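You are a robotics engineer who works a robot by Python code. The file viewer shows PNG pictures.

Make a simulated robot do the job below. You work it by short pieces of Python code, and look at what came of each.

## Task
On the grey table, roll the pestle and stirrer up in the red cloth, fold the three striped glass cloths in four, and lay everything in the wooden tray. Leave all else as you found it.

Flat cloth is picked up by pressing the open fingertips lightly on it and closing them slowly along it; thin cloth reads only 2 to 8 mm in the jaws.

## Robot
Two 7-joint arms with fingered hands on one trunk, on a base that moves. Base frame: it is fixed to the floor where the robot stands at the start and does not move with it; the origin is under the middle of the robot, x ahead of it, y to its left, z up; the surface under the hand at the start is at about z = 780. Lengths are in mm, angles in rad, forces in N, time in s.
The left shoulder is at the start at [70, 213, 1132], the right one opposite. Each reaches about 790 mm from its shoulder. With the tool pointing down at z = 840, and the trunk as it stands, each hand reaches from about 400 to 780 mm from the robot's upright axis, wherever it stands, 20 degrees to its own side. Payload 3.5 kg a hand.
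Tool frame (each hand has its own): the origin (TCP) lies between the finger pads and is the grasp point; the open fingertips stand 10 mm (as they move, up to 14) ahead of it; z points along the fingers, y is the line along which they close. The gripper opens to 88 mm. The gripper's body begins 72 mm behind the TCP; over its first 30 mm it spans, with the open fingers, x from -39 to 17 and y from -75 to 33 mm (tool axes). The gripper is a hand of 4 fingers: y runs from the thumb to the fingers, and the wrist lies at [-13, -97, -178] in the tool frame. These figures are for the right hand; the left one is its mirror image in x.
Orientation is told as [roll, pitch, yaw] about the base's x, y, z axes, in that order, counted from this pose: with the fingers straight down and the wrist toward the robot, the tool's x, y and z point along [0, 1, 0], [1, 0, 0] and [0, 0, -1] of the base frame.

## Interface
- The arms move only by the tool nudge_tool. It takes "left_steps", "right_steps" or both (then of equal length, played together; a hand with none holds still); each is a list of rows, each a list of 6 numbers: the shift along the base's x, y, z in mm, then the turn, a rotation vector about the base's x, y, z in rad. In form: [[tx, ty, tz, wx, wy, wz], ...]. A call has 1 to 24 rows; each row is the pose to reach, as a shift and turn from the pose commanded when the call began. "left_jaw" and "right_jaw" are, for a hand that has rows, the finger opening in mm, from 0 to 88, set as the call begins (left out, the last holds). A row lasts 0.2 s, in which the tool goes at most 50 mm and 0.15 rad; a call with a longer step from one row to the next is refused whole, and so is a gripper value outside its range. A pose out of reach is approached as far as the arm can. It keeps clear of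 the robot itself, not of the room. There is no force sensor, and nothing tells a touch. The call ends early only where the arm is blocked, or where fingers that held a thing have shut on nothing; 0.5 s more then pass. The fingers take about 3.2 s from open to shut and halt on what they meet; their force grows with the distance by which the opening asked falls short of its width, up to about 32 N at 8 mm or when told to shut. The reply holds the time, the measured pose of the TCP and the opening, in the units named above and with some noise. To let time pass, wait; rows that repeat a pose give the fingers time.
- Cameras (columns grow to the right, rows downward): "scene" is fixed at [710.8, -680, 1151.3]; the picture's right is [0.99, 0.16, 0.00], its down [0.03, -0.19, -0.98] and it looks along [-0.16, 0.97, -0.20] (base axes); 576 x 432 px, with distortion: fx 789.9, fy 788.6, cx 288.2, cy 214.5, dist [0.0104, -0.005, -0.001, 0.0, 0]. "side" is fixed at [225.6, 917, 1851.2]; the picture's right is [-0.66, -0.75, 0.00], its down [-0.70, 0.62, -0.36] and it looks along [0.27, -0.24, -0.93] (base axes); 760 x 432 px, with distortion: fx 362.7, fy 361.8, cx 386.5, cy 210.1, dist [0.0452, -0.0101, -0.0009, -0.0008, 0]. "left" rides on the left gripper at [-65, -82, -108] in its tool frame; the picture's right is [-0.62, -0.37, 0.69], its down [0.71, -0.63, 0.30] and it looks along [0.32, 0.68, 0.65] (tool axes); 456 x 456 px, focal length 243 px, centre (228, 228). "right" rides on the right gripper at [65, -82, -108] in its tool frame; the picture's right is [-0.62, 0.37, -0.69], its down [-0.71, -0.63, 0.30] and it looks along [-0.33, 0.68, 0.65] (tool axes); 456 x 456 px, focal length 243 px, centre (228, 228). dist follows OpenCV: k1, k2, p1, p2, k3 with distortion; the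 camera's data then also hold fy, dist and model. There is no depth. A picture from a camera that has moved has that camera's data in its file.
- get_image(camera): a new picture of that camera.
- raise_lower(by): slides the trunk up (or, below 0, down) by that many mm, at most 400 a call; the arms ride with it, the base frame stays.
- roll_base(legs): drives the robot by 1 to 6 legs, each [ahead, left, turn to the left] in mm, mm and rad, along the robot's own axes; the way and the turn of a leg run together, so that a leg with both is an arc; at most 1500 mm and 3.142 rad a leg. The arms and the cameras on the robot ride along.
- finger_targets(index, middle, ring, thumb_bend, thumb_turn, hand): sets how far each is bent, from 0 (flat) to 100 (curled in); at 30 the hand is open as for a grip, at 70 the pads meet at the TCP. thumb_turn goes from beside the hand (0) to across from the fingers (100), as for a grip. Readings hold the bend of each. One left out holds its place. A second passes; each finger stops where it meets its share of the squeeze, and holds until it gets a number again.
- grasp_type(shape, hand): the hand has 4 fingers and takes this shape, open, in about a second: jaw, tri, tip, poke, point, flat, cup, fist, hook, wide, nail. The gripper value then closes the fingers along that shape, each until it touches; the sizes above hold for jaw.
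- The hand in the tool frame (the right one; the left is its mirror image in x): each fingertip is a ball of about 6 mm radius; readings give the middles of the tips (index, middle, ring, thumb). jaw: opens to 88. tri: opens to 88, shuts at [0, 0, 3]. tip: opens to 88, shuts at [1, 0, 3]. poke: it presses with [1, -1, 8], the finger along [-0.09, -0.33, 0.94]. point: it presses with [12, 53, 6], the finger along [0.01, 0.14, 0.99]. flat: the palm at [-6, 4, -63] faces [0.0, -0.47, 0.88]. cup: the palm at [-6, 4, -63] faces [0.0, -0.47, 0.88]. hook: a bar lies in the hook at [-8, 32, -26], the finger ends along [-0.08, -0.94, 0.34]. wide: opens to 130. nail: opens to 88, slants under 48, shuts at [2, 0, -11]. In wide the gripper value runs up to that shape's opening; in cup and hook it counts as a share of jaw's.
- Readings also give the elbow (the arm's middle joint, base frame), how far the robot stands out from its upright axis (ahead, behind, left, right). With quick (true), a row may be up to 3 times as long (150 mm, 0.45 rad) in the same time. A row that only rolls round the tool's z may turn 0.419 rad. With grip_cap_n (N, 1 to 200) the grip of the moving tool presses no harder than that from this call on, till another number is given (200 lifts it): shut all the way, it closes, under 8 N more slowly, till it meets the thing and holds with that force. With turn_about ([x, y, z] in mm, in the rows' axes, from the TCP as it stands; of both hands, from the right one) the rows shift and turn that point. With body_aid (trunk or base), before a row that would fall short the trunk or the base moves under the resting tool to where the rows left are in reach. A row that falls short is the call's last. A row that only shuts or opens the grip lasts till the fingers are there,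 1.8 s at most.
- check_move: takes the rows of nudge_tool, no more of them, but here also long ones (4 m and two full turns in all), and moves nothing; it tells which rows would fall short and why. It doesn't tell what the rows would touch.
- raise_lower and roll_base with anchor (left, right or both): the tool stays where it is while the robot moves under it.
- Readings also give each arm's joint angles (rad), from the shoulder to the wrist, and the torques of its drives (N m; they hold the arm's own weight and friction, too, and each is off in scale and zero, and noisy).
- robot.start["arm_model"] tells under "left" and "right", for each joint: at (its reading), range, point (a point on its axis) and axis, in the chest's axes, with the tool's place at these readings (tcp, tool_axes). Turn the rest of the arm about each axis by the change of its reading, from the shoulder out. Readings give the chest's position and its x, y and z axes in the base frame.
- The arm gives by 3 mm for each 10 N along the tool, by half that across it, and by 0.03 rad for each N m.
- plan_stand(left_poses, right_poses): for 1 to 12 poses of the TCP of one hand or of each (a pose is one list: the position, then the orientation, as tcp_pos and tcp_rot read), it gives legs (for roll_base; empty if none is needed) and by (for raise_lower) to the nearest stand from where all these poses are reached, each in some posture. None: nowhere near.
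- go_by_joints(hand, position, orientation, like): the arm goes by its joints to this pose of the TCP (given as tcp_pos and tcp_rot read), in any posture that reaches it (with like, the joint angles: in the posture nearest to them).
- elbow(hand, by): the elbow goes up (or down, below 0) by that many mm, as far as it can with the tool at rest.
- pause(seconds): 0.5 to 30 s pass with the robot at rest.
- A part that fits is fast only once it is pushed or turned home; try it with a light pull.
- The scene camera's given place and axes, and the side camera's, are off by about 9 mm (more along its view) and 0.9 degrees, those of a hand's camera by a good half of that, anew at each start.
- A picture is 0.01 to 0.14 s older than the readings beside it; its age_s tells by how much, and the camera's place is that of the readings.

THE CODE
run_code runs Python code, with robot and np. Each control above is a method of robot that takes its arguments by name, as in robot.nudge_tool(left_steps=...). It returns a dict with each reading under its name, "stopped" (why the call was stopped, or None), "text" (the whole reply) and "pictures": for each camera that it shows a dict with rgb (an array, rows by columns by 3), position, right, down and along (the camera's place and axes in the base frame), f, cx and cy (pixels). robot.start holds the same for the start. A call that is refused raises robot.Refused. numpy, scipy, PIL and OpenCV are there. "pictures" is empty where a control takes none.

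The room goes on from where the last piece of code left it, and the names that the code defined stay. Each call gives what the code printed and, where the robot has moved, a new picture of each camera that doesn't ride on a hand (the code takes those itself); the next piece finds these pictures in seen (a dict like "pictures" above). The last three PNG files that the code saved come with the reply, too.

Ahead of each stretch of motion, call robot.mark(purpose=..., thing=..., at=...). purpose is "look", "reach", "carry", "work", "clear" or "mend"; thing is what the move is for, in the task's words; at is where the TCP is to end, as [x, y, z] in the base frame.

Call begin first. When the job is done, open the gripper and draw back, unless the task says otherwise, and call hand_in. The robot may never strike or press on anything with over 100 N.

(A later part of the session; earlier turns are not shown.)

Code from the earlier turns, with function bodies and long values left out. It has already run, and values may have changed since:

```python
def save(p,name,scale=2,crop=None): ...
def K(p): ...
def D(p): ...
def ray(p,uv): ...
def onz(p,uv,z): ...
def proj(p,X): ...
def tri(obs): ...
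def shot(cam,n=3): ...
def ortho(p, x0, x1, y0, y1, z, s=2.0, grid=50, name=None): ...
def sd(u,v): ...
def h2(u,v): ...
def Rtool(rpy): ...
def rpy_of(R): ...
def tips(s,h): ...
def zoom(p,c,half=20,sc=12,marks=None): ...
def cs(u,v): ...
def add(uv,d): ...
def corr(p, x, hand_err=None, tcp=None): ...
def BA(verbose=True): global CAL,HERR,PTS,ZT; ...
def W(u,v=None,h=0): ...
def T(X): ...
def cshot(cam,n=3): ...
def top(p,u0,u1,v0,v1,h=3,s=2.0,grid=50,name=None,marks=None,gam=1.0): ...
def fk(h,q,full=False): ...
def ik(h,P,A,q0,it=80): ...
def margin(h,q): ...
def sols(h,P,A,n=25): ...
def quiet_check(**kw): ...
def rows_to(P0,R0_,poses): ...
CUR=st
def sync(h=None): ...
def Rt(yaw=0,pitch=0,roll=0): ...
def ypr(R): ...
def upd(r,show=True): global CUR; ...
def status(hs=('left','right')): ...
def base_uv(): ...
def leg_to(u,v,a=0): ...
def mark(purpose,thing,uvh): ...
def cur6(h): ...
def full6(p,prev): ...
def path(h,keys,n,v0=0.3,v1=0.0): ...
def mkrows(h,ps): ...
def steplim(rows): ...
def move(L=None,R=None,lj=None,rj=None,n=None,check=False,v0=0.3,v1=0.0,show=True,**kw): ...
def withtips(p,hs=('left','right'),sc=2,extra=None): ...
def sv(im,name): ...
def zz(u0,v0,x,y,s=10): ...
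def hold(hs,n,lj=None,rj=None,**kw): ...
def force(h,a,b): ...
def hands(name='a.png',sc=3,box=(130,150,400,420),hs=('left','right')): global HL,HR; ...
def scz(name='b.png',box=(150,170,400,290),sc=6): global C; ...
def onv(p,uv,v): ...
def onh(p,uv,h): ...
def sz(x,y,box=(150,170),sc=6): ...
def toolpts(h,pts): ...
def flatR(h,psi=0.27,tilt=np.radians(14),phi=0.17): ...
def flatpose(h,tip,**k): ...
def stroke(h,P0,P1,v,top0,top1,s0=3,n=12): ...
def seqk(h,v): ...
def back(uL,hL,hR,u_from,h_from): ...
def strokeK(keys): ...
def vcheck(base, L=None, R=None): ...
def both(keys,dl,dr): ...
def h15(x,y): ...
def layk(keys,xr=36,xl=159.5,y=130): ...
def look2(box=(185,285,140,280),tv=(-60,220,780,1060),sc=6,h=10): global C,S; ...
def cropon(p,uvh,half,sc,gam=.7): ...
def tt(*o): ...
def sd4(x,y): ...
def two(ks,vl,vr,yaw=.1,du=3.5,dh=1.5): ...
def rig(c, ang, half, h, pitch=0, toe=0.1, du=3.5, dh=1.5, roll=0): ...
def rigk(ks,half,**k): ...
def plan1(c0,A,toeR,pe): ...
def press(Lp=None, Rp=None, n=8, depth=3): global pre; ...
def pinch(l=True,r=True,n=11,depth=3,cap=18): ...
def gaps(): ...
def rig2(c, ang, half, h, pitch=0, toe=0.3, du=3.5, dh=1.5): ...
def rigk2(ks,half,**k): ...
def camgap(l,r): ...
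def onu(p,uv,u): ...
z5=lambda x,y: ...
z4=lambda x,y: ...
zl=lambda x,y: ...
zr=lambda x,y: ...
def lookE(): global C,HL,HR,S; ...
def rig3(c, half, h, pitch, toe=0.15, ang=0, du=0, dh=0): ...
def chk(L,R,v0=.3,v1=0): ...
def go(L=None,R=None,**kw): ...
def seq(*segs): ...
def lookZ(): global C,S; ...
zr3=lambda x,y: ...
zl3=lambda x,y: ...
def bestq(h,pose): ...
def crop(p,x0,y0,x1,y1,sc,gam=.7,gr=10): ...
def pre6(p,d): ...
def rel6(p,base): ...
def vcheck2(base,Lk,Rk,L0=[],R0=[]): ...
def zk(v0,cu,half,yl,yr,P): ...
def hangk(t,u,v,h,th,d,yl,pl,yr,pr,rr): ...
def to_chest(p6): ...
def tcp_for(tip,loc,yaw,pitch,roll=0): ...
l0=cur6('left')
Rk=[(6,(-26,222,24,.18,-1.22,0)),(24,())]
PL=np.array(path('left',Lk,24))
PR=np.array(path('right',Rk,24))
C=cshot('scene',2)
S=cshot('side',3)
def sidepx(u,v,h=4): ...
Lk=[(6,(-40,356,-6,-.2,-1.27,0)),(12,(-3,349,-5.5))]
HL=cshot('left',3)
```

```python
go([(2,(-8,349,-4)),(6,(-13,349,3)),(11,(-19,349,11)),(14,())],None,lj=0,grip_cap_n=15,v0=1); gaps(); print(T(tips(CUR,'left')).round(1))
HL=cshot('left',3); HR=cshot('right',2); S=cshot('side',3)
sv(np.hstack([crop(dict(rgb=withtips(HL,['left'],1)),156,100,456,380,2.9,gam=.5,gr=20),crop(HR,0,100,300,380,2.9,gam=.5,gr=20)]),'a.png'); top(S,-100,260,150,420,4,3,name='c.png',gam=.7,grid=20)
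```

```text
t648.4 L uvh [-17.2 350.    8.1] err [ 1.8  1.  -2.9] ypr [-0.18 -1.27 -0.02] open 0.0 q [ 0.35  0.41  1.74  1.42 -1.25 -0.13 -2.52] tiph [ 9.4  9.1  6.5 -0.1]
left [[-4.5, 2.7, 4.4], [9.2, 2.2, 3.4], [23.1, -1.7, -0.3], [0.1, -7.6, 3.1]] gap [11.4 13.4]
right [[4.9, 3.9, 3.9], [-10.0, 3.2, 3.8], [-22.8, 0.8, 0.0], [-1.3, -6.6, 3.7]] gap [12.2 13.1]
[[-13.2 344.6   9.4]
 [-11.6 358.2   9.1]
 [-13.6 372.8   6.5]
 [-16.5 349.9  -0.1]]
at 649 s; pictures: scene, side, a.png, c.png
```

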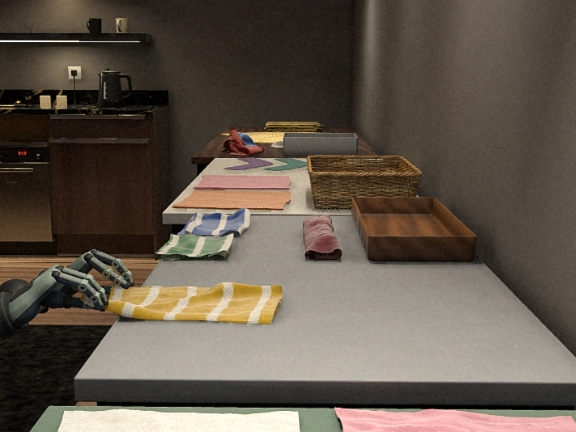

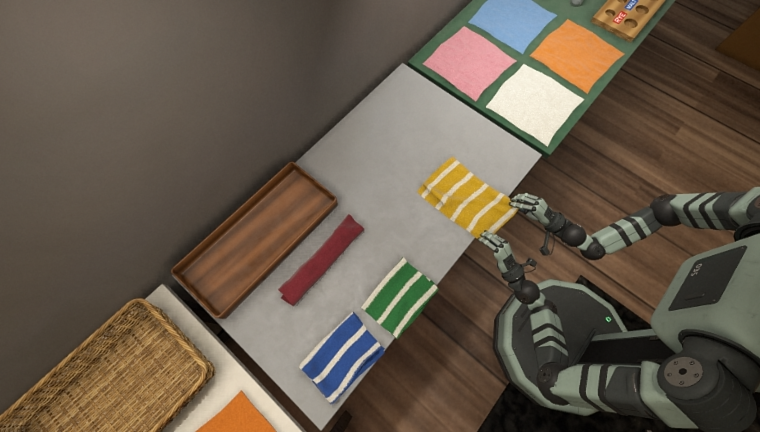

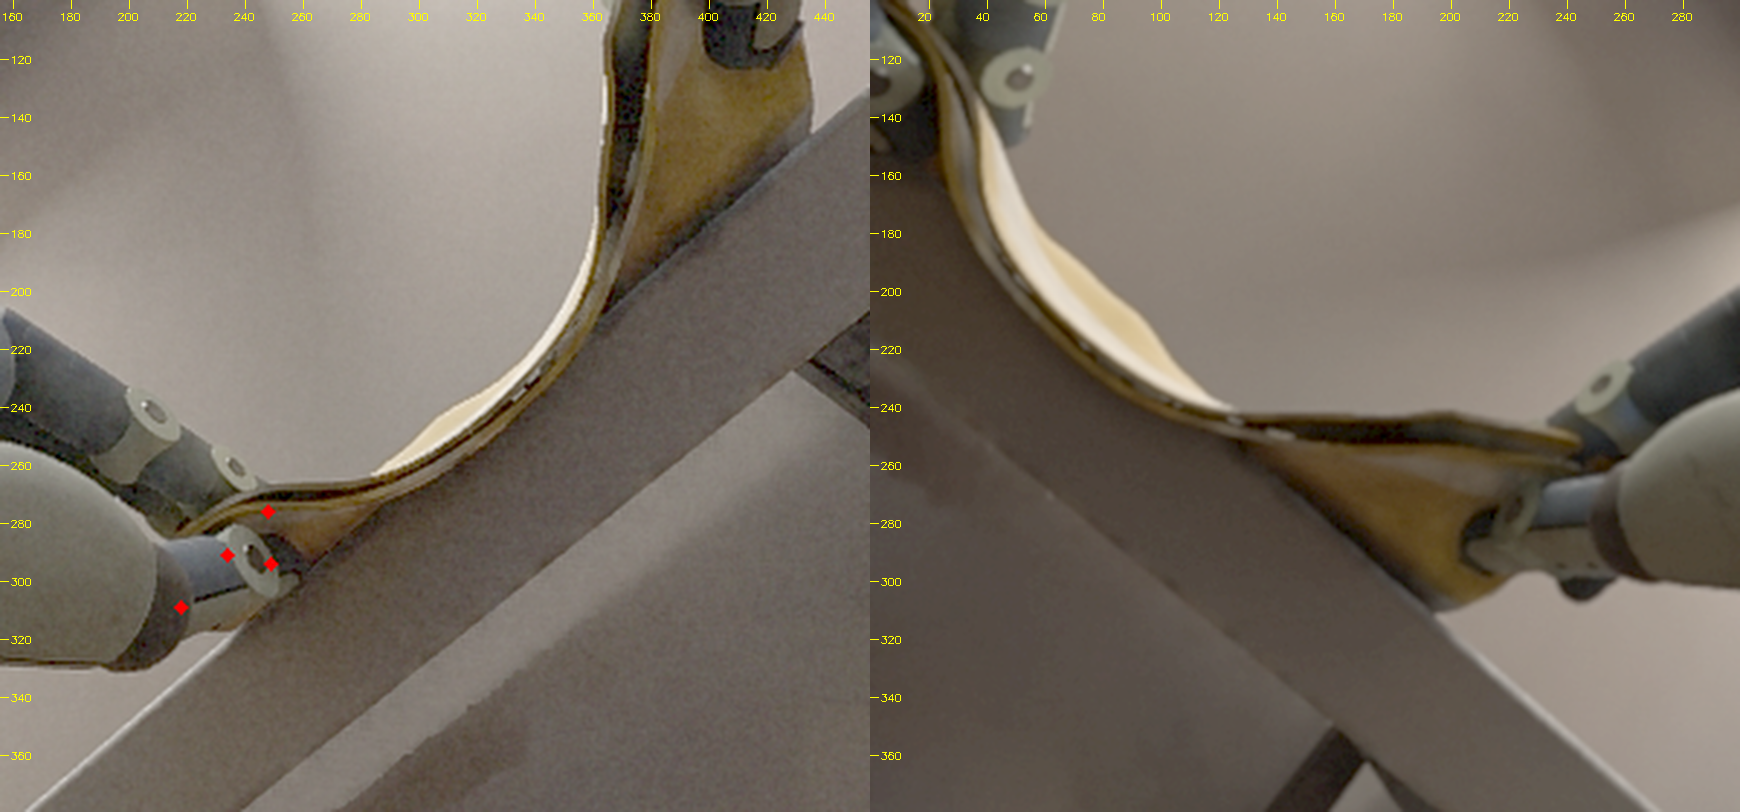

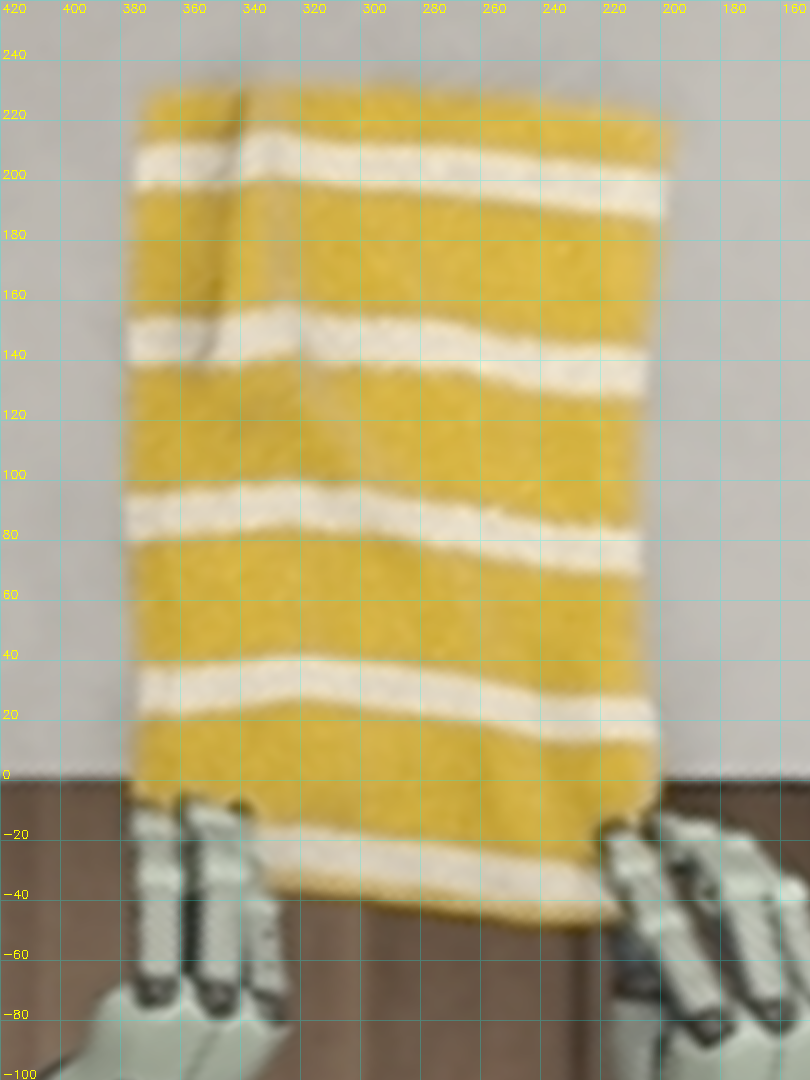

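```python
vc=285.5
s=rigk([(7,(-28,vc),0,92,-1.1),(15,(-38,vc),0,195,-.9),(23,(-54,vc),0,272,-.75)],67,toe=.2,du=0,dh=1.0)
PL=np.array(path('left',s[0],23)); PR=np.array(path('right',s[1],23)); print([camgap(a,b) for a,b in zip(PL,PR)][::3]); print(chk(*s))
s2=rigk([(5,(-50,vc),0,205,-.85),(12,(40,vc),0,160,-.85),(20,(170,vc),0,105,-.85),(20,(118,vc),0,92,-.95),(20,(48,vc),0,62,-1.05),(20,(0,vc),0,26,-1.1),(20,(-20,vc),0,0,-1.27)],67,toe=.2,du=0,dh=1.0)
print(seq(s,s2))
```

```text
[52.6, 55.8, 59.6, 60.3, 60.5, 60.5, 60.1, 59.8]
('left hand would fall short: row 19 (row 19: joint 5, 7 at its end (1 is at the shoulder); short by 13.0 mm and 0.017 rad; another posture of the arm reaches the last pose; with body_aid the robot looks for a place from which the rows are in reach) | right hand would fall short: row 15, 16, 17, 18, 19, 20, 21, 22, 23 (row 15: joint 5, 7 at its end (1 is at the shoulder); short by 12.0 mm and 0.017 rad; another posture of the arm reaches the last pose; with body_aid the robot looks for a place from which the rows are in reach)', [(np.float64(14.5), np.float64(0.03)), (np.float64(13.8), np.float64(0.027))])
left hand would fall short: row 3, 4 (row 3: joint 5, 7 at its end (1 is at the shoulder); short by 50.0 mm and 0.087 rad; another posture of the arm reaches the last pose; with body_aid the robot looks for a place from which the rows are in reach) | right hand would fall short: row 2, 3, 4 (row 2: joint 5, 7 at its end (1 is at the shoulder); short by 12.0 mm and 0.017 rad; another posture of the arm reaches the last pose; with body_aid the robot looks for a place from which the rows are in reach)
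at 649 s; pictures: scene, side
```

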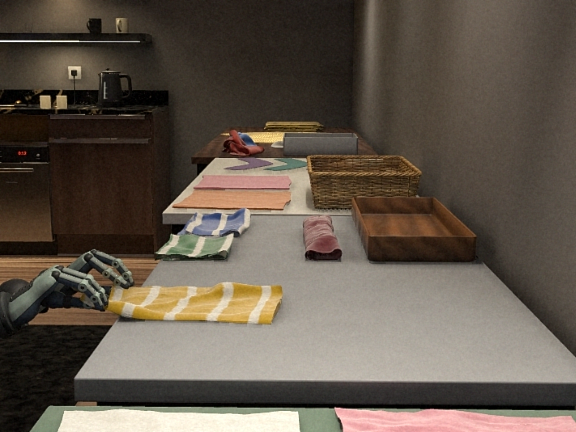

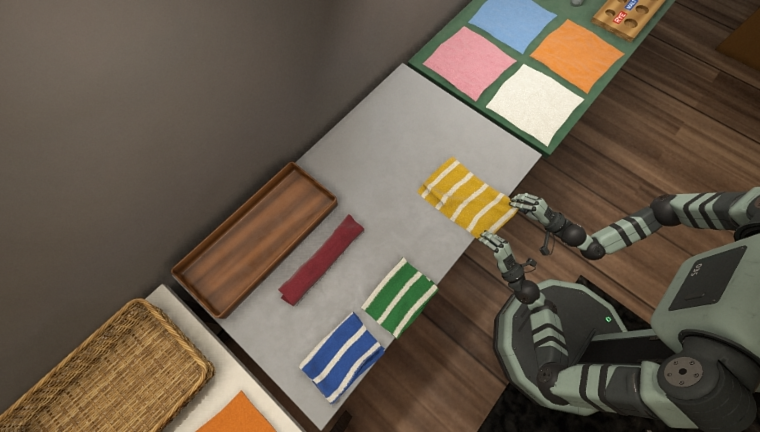

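```python
for P3,toe in [((-1.25,-1.25,-1.25),.2),((-1.3,-1.4,-1.5),.2),((-1.0,-.7,-.55),.2),((-.9,-.6,-.55),.25),((-1.1,-.9,-.75),.3),((-1.2,-1.2,-1.2),.32)]:
    s=rigk([(7,(-24,vc),0,92,P3[0]),(15,(-30,vc),0,195,P3[1]),(23,(-45,vc),0,268,P3[2])],67,toe=toe,du=0,dh=1.0)
    print(P3,toe,[x[:120] for x in chk(*s)[0].split('|')])
```

```text
(-1.25, -1.25, -1.25) 0.2 ['left hand would fall short: row 21, 22, 23 (row 21: joint 5, 7 at its end (1 is at the shoulder); short by 9.0 mm and 0.', ' right hand would fall short: row 19, 20, 21, 22, 23 (row 19: joint 5, 7 at its end (1 is at the shoulder); short by 13.']
(-1.3, -1.4, -1.5) 0.2 ['every row is in reach']
(-1.0, -0.7, -0.55) 0.2 ['every row is in reach']
(-0.9, -0.6, -0.55) 0.25 ['every row is in reach']
(-1.1, -0.9, -0.75) 0.3 ['every row is in reach']
(-1.2, -1.2, -1.2) 0.32 ['every row is in reach']
at 649 s; pictures: scene, side
```

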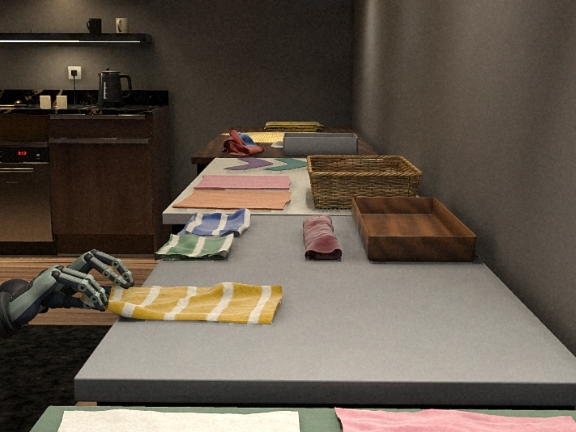

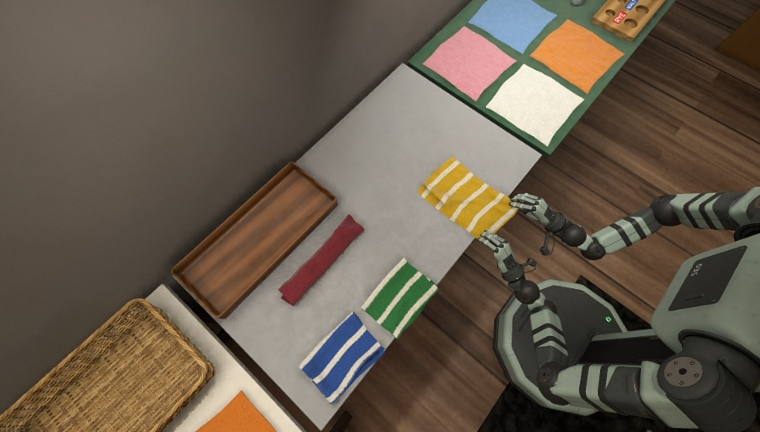

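```python
s=rigk([(7,(-24,vc),0,92,-1.0),(15,(-32,vc),0,195,-.7),(23,(-48,vc),0,270,-.55)],67,toe=.23,du=0,dh=1.0)
s2=rigk([(5,(-46,vc),0,205,-.65),(12,(40,vc),0,160,-.75),(20,(170,vc),0,105,-.85),(20,(118,vc),0,92,-.95),(20,(48,vc),0,62,-1.05),(20,(0,vc),0,26,-1.1),(20,(-20,vc),0,0,-1.27)],67,toe=.23,du=0,dh=1.0)
t=seq(s,s2); print(t)
if t=='every row is in reach':
    mark('work','yellow striped glass cloth',s[1][-1][1])
    go(*s); gaps()
    C=cshot('scene',1); S=cshot('side',1); hands(sc=1.5,box=(0,0,456,456))
    sv(np.hstack([crop(C,30,90,190,340,4,gr=20),crop(S,460,160,560,260,10,gr=20)]),'b.png')
```

```text
left hand would fall short: row 3 (row 3: joint 3, 7 at its end (1 is at the shoulder); short by 19.0 mm and 0.035 rad; another posture of the arm reaches the last pose; with body_aid the robot looks for a place from which the rows are in reach)
at 649 s; pictures: scene, side
```

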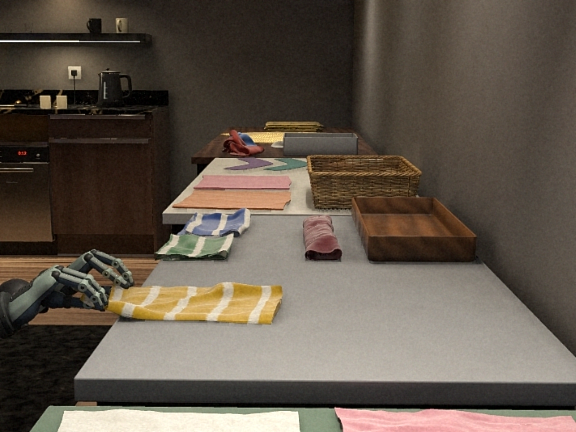

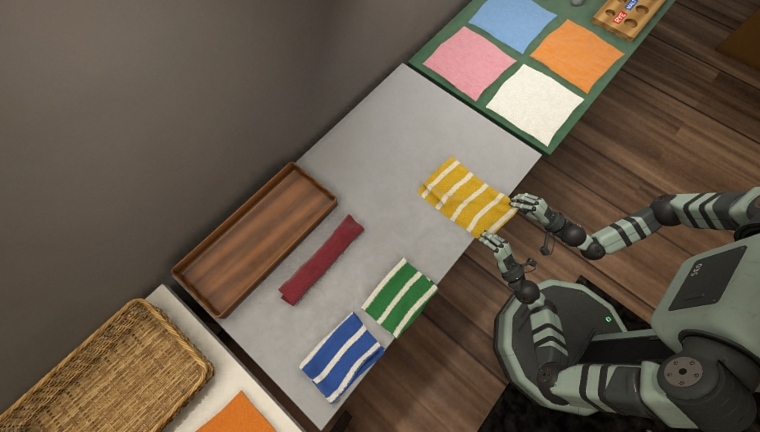

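```python
b,_,_=base_uv()
for dz in (45,70):
  for P3,toe in [((-1.1,-.9,-.78),.23),((-1.1,-.85,-.7),.25),((-1.1,-.9,-.75),.28)]:
    s=rigk([(5,(-26,vc),0,115,P3[0]),(11,(-34,vc),0,200,P3[1]),(18,(-48,vc),0,270,P3[2])],67,toe=toe,du=0,dh=1.0)
    s2=rigk([(5,(-46,vc),0,205,-.85),(12,(40,vc),0,160,-.85),(20,(170,vc),0,105,-.85),(20,(118,vc),0,92,-.95),(20,(48,vc),0,62,-1.05),(20,(0,vc),0,26,-1.1),(20,(-20,vc),0,0,-1.27)],67,toe=toe,du=0,dh=1.0)
    print(dz,P3,toe,[x[:120] for x in vcheck2((b[0],b[1],0,dz),s[0]+s2[0],s[1]+s2[1]).split('|')])
```

```text
45 (-1.1, -0.9, -0.78) 0.23 ['right hand would fall short: row 3 (row 3: joint 5, 7 at its end (1 is at the shoulder); short by 23.0 mm and 0.035 rad;']
45 (-1.1, -0.85, -0.7) 0.25 ['every row is in reach']
45 (-1.1, -0.9, -0.75) 0.28 ['every row is in reach']
70 (-1.1, -0.9, -0.78) 0.23 ['every row is in reach']
70 (-1.1, -0.85, -0.7) 0.25 ['every row is in reach']
70 (-1.1, -0.9, -0.75) 0.28 ['every row is in reach']
at 649 s; pictures: scene, side
```

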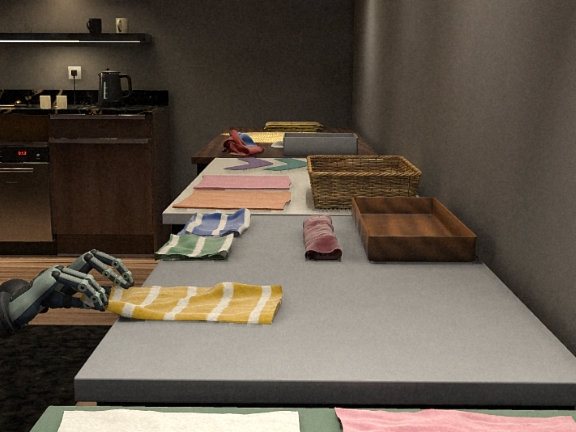

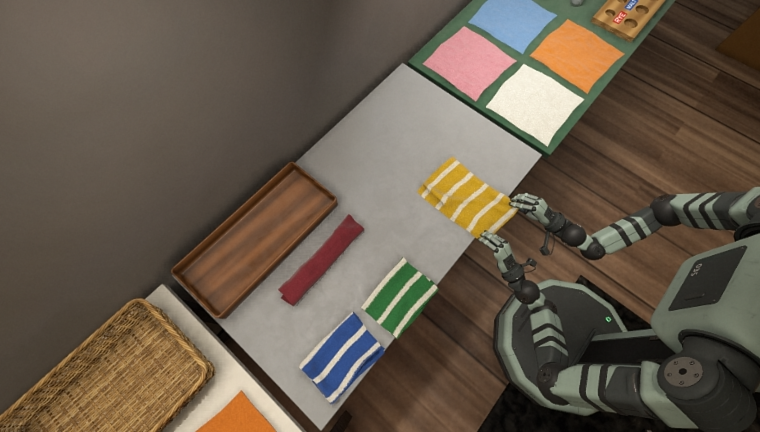

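```python
mark('work','yellow striped glass cloth',(-48,218,269))
upd(robot.raise_lower(by=60),False); sync(); print(base_uv())
s=rigk([(5,(-26,vc),0,130,-1.08),(11,(-35,vc),0,208,-.85),(17,(-48,vc),0,270,-.7)],67,toe=.24,du=0,dh=1.0)
go(*s); gaps()
C=cshot('scene',1); S=cshot('side',1); hands(sc=1.5,box=(0,0,456,456))
sv(np.hstack([crop(C,30,90,190,340,4,gr=20),crop(S,460,160,560,260,10,gr=20)]),'b.png')
```

```text
(array([-550.7,  269.7]), 0.0, 1201.6)
t653.8 L uvh [-46.9 353.  273.9] err [1.1 0.5 2.9] ypr [-0.25 -0.69 -0.01] open 0.0 q [ 0.66  0.75  2.24  2.48 -0.19  1.29 -2.31] tiph [273.8 272.9 272.9 266.1]
t653.8 R uvh [-45.6 217.7 270. ] err [ 2.4 -0.8  1. ] ypr [ 0.29 -0.69  0.01] open 0.0 q [ 1.14  0.62  1.49  2.42 -1.37  1.3  -3.01] tiph [269.5 269.  270.3 262.9]
left [[-4.2, 3.3, 2.9], [8.6, 2.8, 3.5], [23.1, -1.7, -0.3], [1.1, -8.1, 3.4]] gap [12.6 13.2]
right [[4.9, 3.9, 3.9], [-10.0, 3.2, 3.8], [-22.8, 0.8, 0.0], [-1.3, -6.6, 3.7]] gap [12.2 13.1]
at 655 s; pictures: scene, side, a.png, b.png
```

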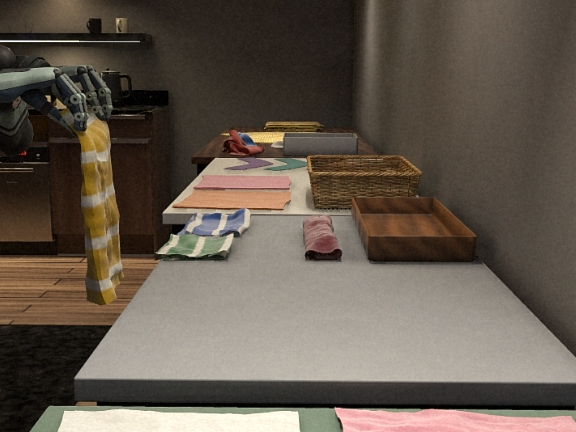

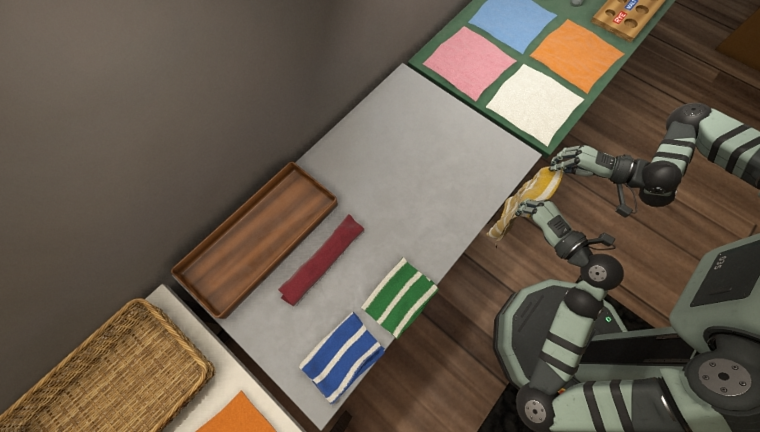

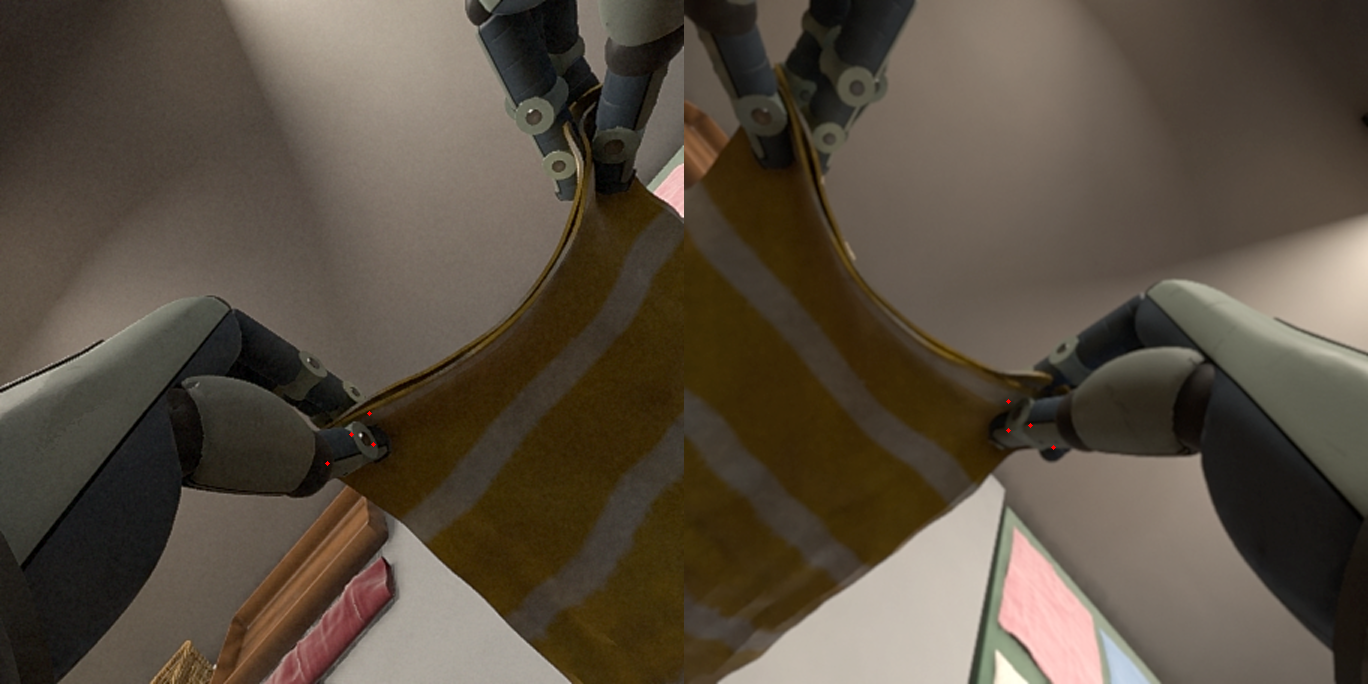

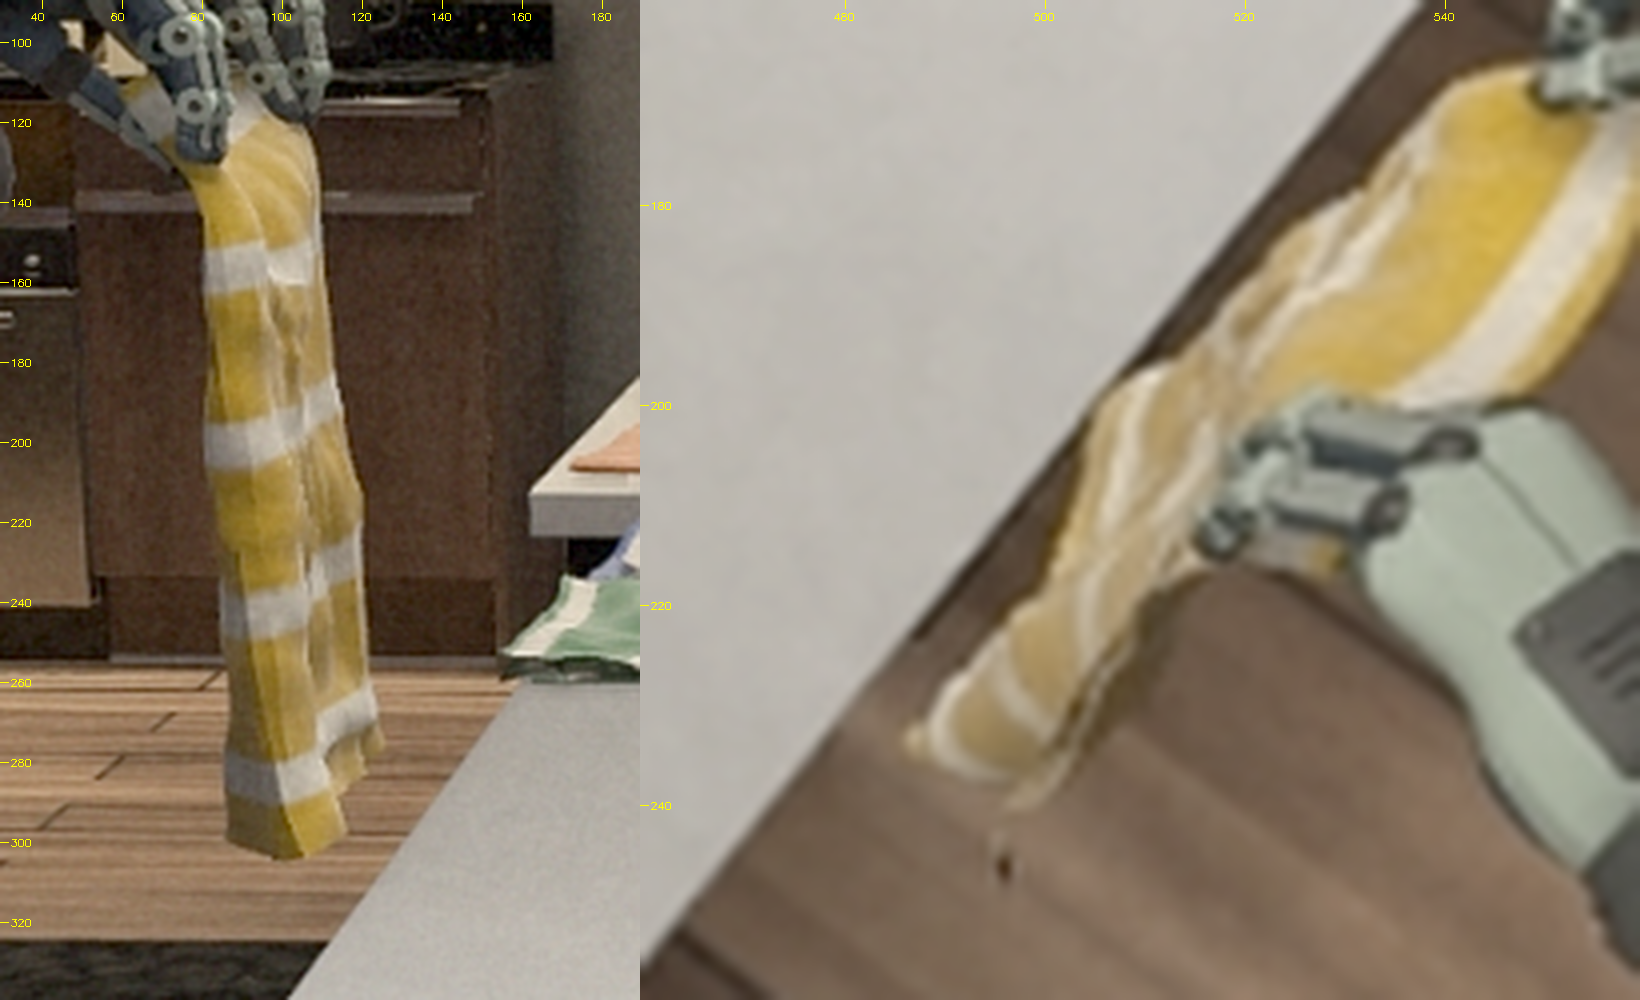

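```python
s=rigk([(4,(-53,vc),0,228,-.72),(8,(-42,vc),0,188,-.8),(15,(55,vc),0,150,-.83),(23,(168,vc),0,105,-.85)],67,toe=.23,du=0,dh=1.0)
print(chk(*s))
mark('work','yellow striped glass cloth',s[1][-1][1])
go(*s); gaps()
C=cshot('scene',2); S=cshot('side',3); hands(sc=1.5,box=(0,0,456,456))
sv(crop(C,60,200,280,350,6,gr=20),'b.png'); top(S,-80,240,150,440,4,3,name='c.png',gam=.7,grid=20)
```

```text
('every row is in reach', [(np.float64(20.2), np.float64(0.025)), (np.float64(20.2), np.float64(0.025))])
t660.0 L uvh [166.9 351.6 107.4] err [-1.1 -0.9  1.4] ypr [-0.24 -0.85  0.  ] open 0.0 q [ 0.97  0.46  1.62  1.25 -0.55  0.43 -2.03] tiph [108.  106.9 106.4  99.1]
t660.0 R uvh [167.1 219.3 105.2] err [-0.9  0.8  1.2] ypr [ 0.24 -0.85  0.  ] open 0.0 q [ 1.04  0.39  1.48  1.2  -0.6   0.5  -1.94] tiph [105.6 105.1 105.8  97.8]
left [[-4.2, 3.3, 2.9], [9.0, 2.6, 3.7], [23.1, -1.7, -0.3], [1.1, -8.1, 3.4]] gap [12.6 13.3]
right [[4.9, 3.9, 3.9], [-10.0, 3.2, 3.8], [-22.8, 0.8, 0.0], [-1.3, -6.6, 3.7]] gap [12.2 13.1]
at 660 s; pictures: scene, side, a.png, b.png, c.png
```

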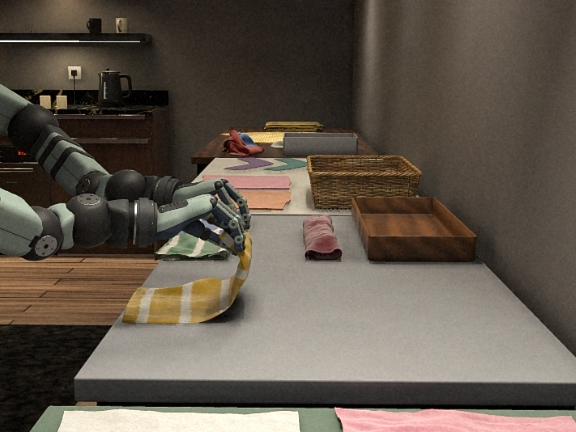

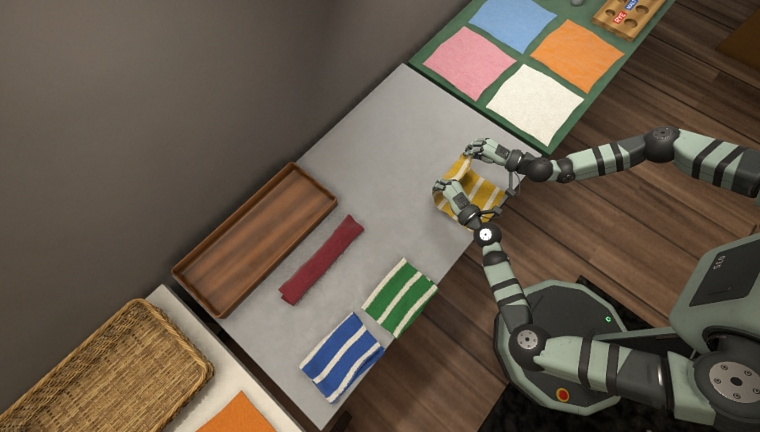

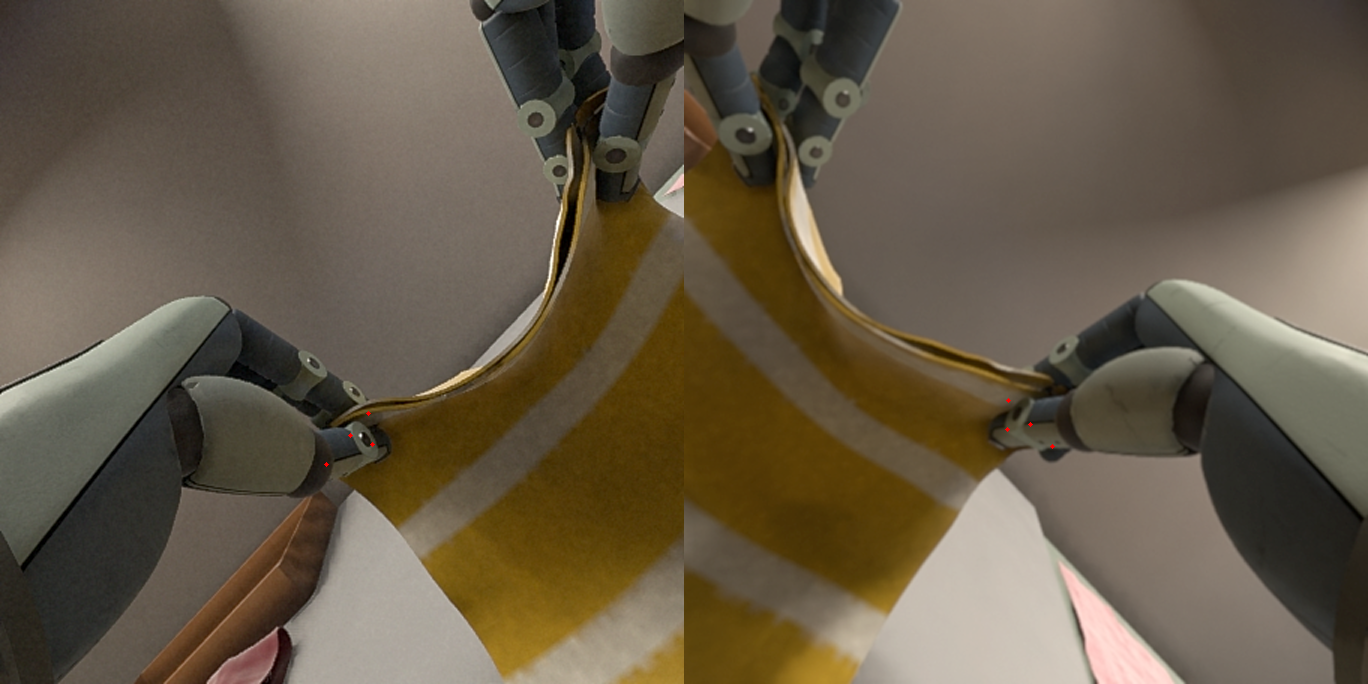

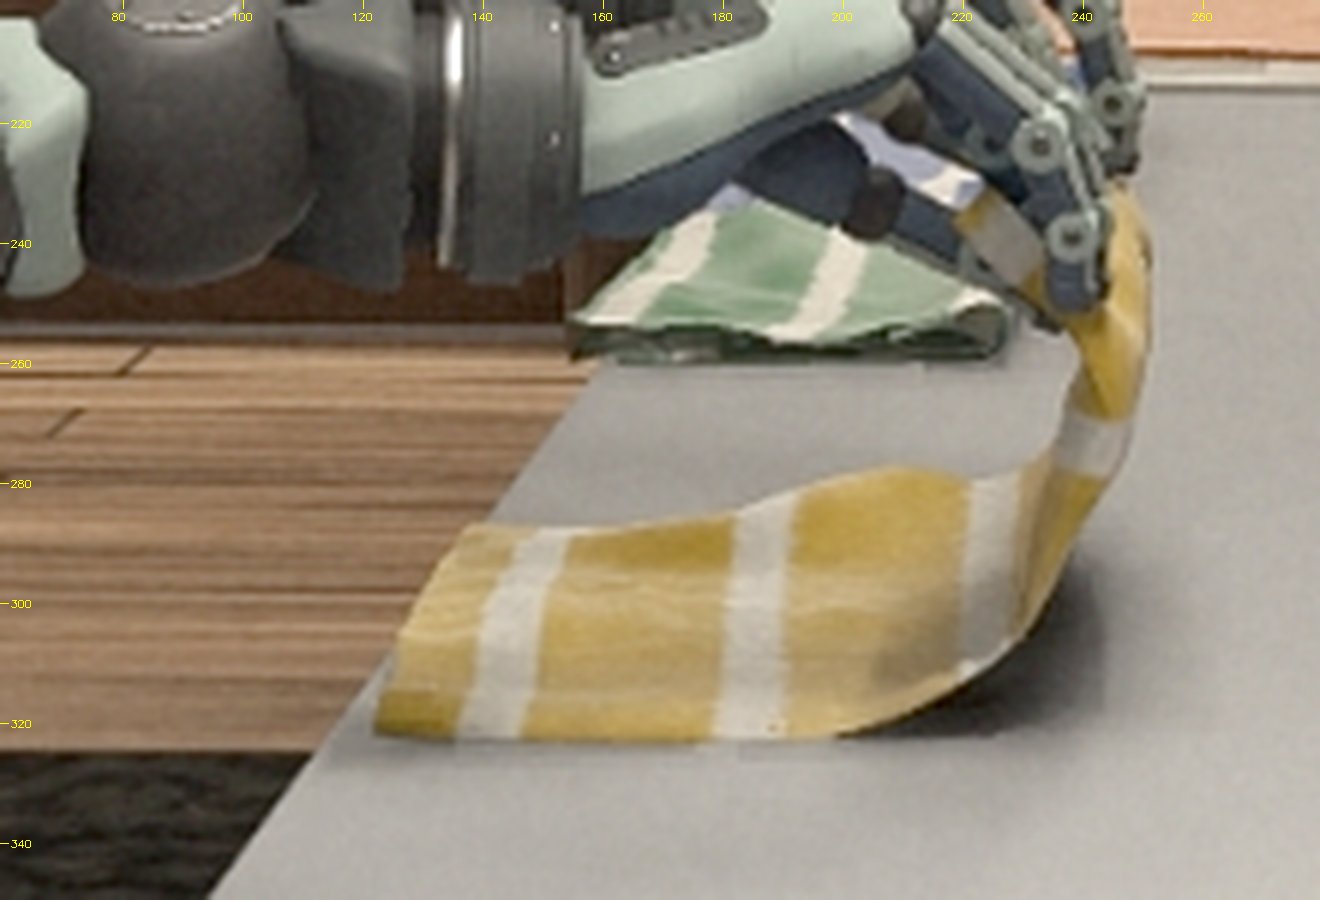

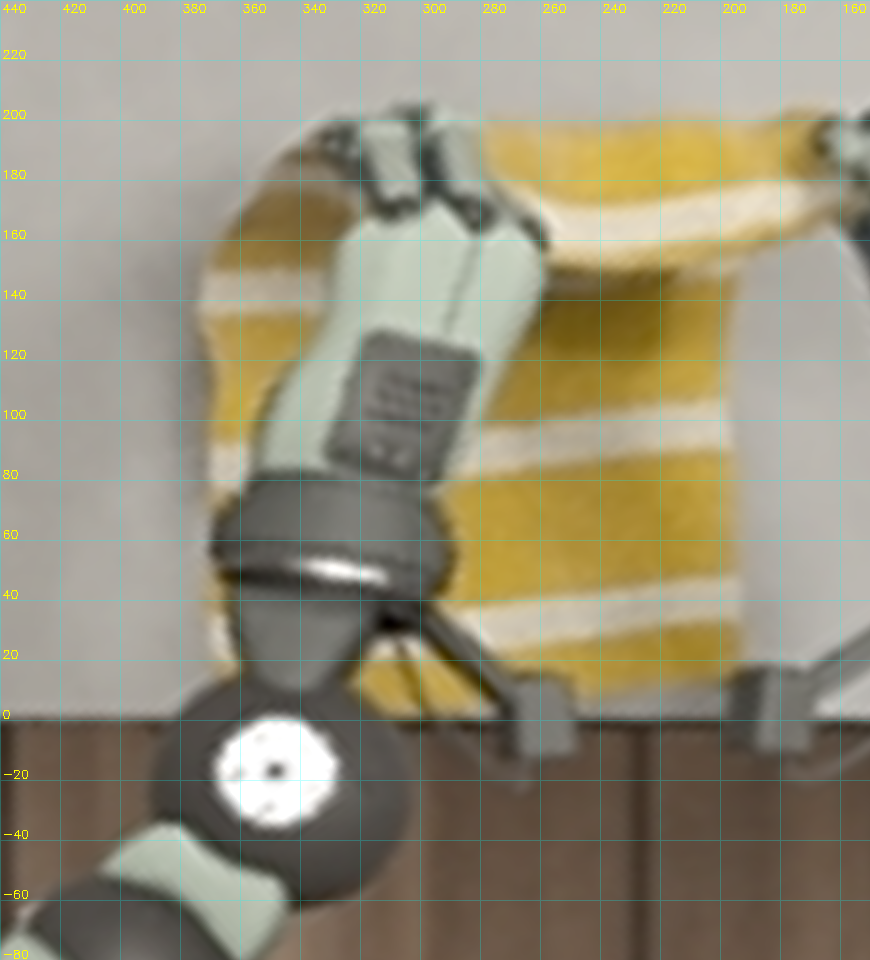

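```python
s=rigk([(6,(120,284),.03,98,-.92),(12,(68,282),.06,72,-.98),(19,(30,280),.08,29,-1.05)],67.5,toe=.22,du=0,dh=1.0)
mark('work','yellow striped glass cloth',s[1][-1][1])
go(*s); gaps()
C=cshot('scene',2); S=cshot('side',3); hands(sc=1.8,box=(0,0,456,456))
sv(crop(C,60,240,260,350,7,gr=20),'b.png'); top(S,-80,200,150,440,8,3,name='c.png',gam=.7,grid=20)
```

```text
t664.4 L uvh [ 24.8 346.7  31.3] err [ 0.2 -0.6  1.3] ypr [-0.16 -1.05  0.01] open 0.0 q [ 0.61  0.39  1.44  1.29 -1.28  0.29 -2.36] tiph [32.7 31.8 30.1 22.6]
t664.4 R uvh [ 34.7 213.2  29. ] err [-0.7  0.4  1. ] ypr [ 0.31 -1.05 -0.  ] open 0.0 q [ 0.74  0.4   1.26  1.23 -1.23  0.28 -2.16] tiph [30.4 29.9 29.7 21.4]
left [[-4.2, 3.3, 2.9], [9.0, 2.6, 3.7], [23.1, -1.7, -0.3], [1.1, -8.1, 3.4]] gap [12.6 13.3]
right [[4.9, 3.9, 3.9], [-10.0, 3.2, 3.8], [-22.8, 0.8, 0.0], [-1.3, -6.6, 3.7]] gap [12.2 13.1]
at 664 s; pictures: scene, side, a.png, b.png, c.png
```

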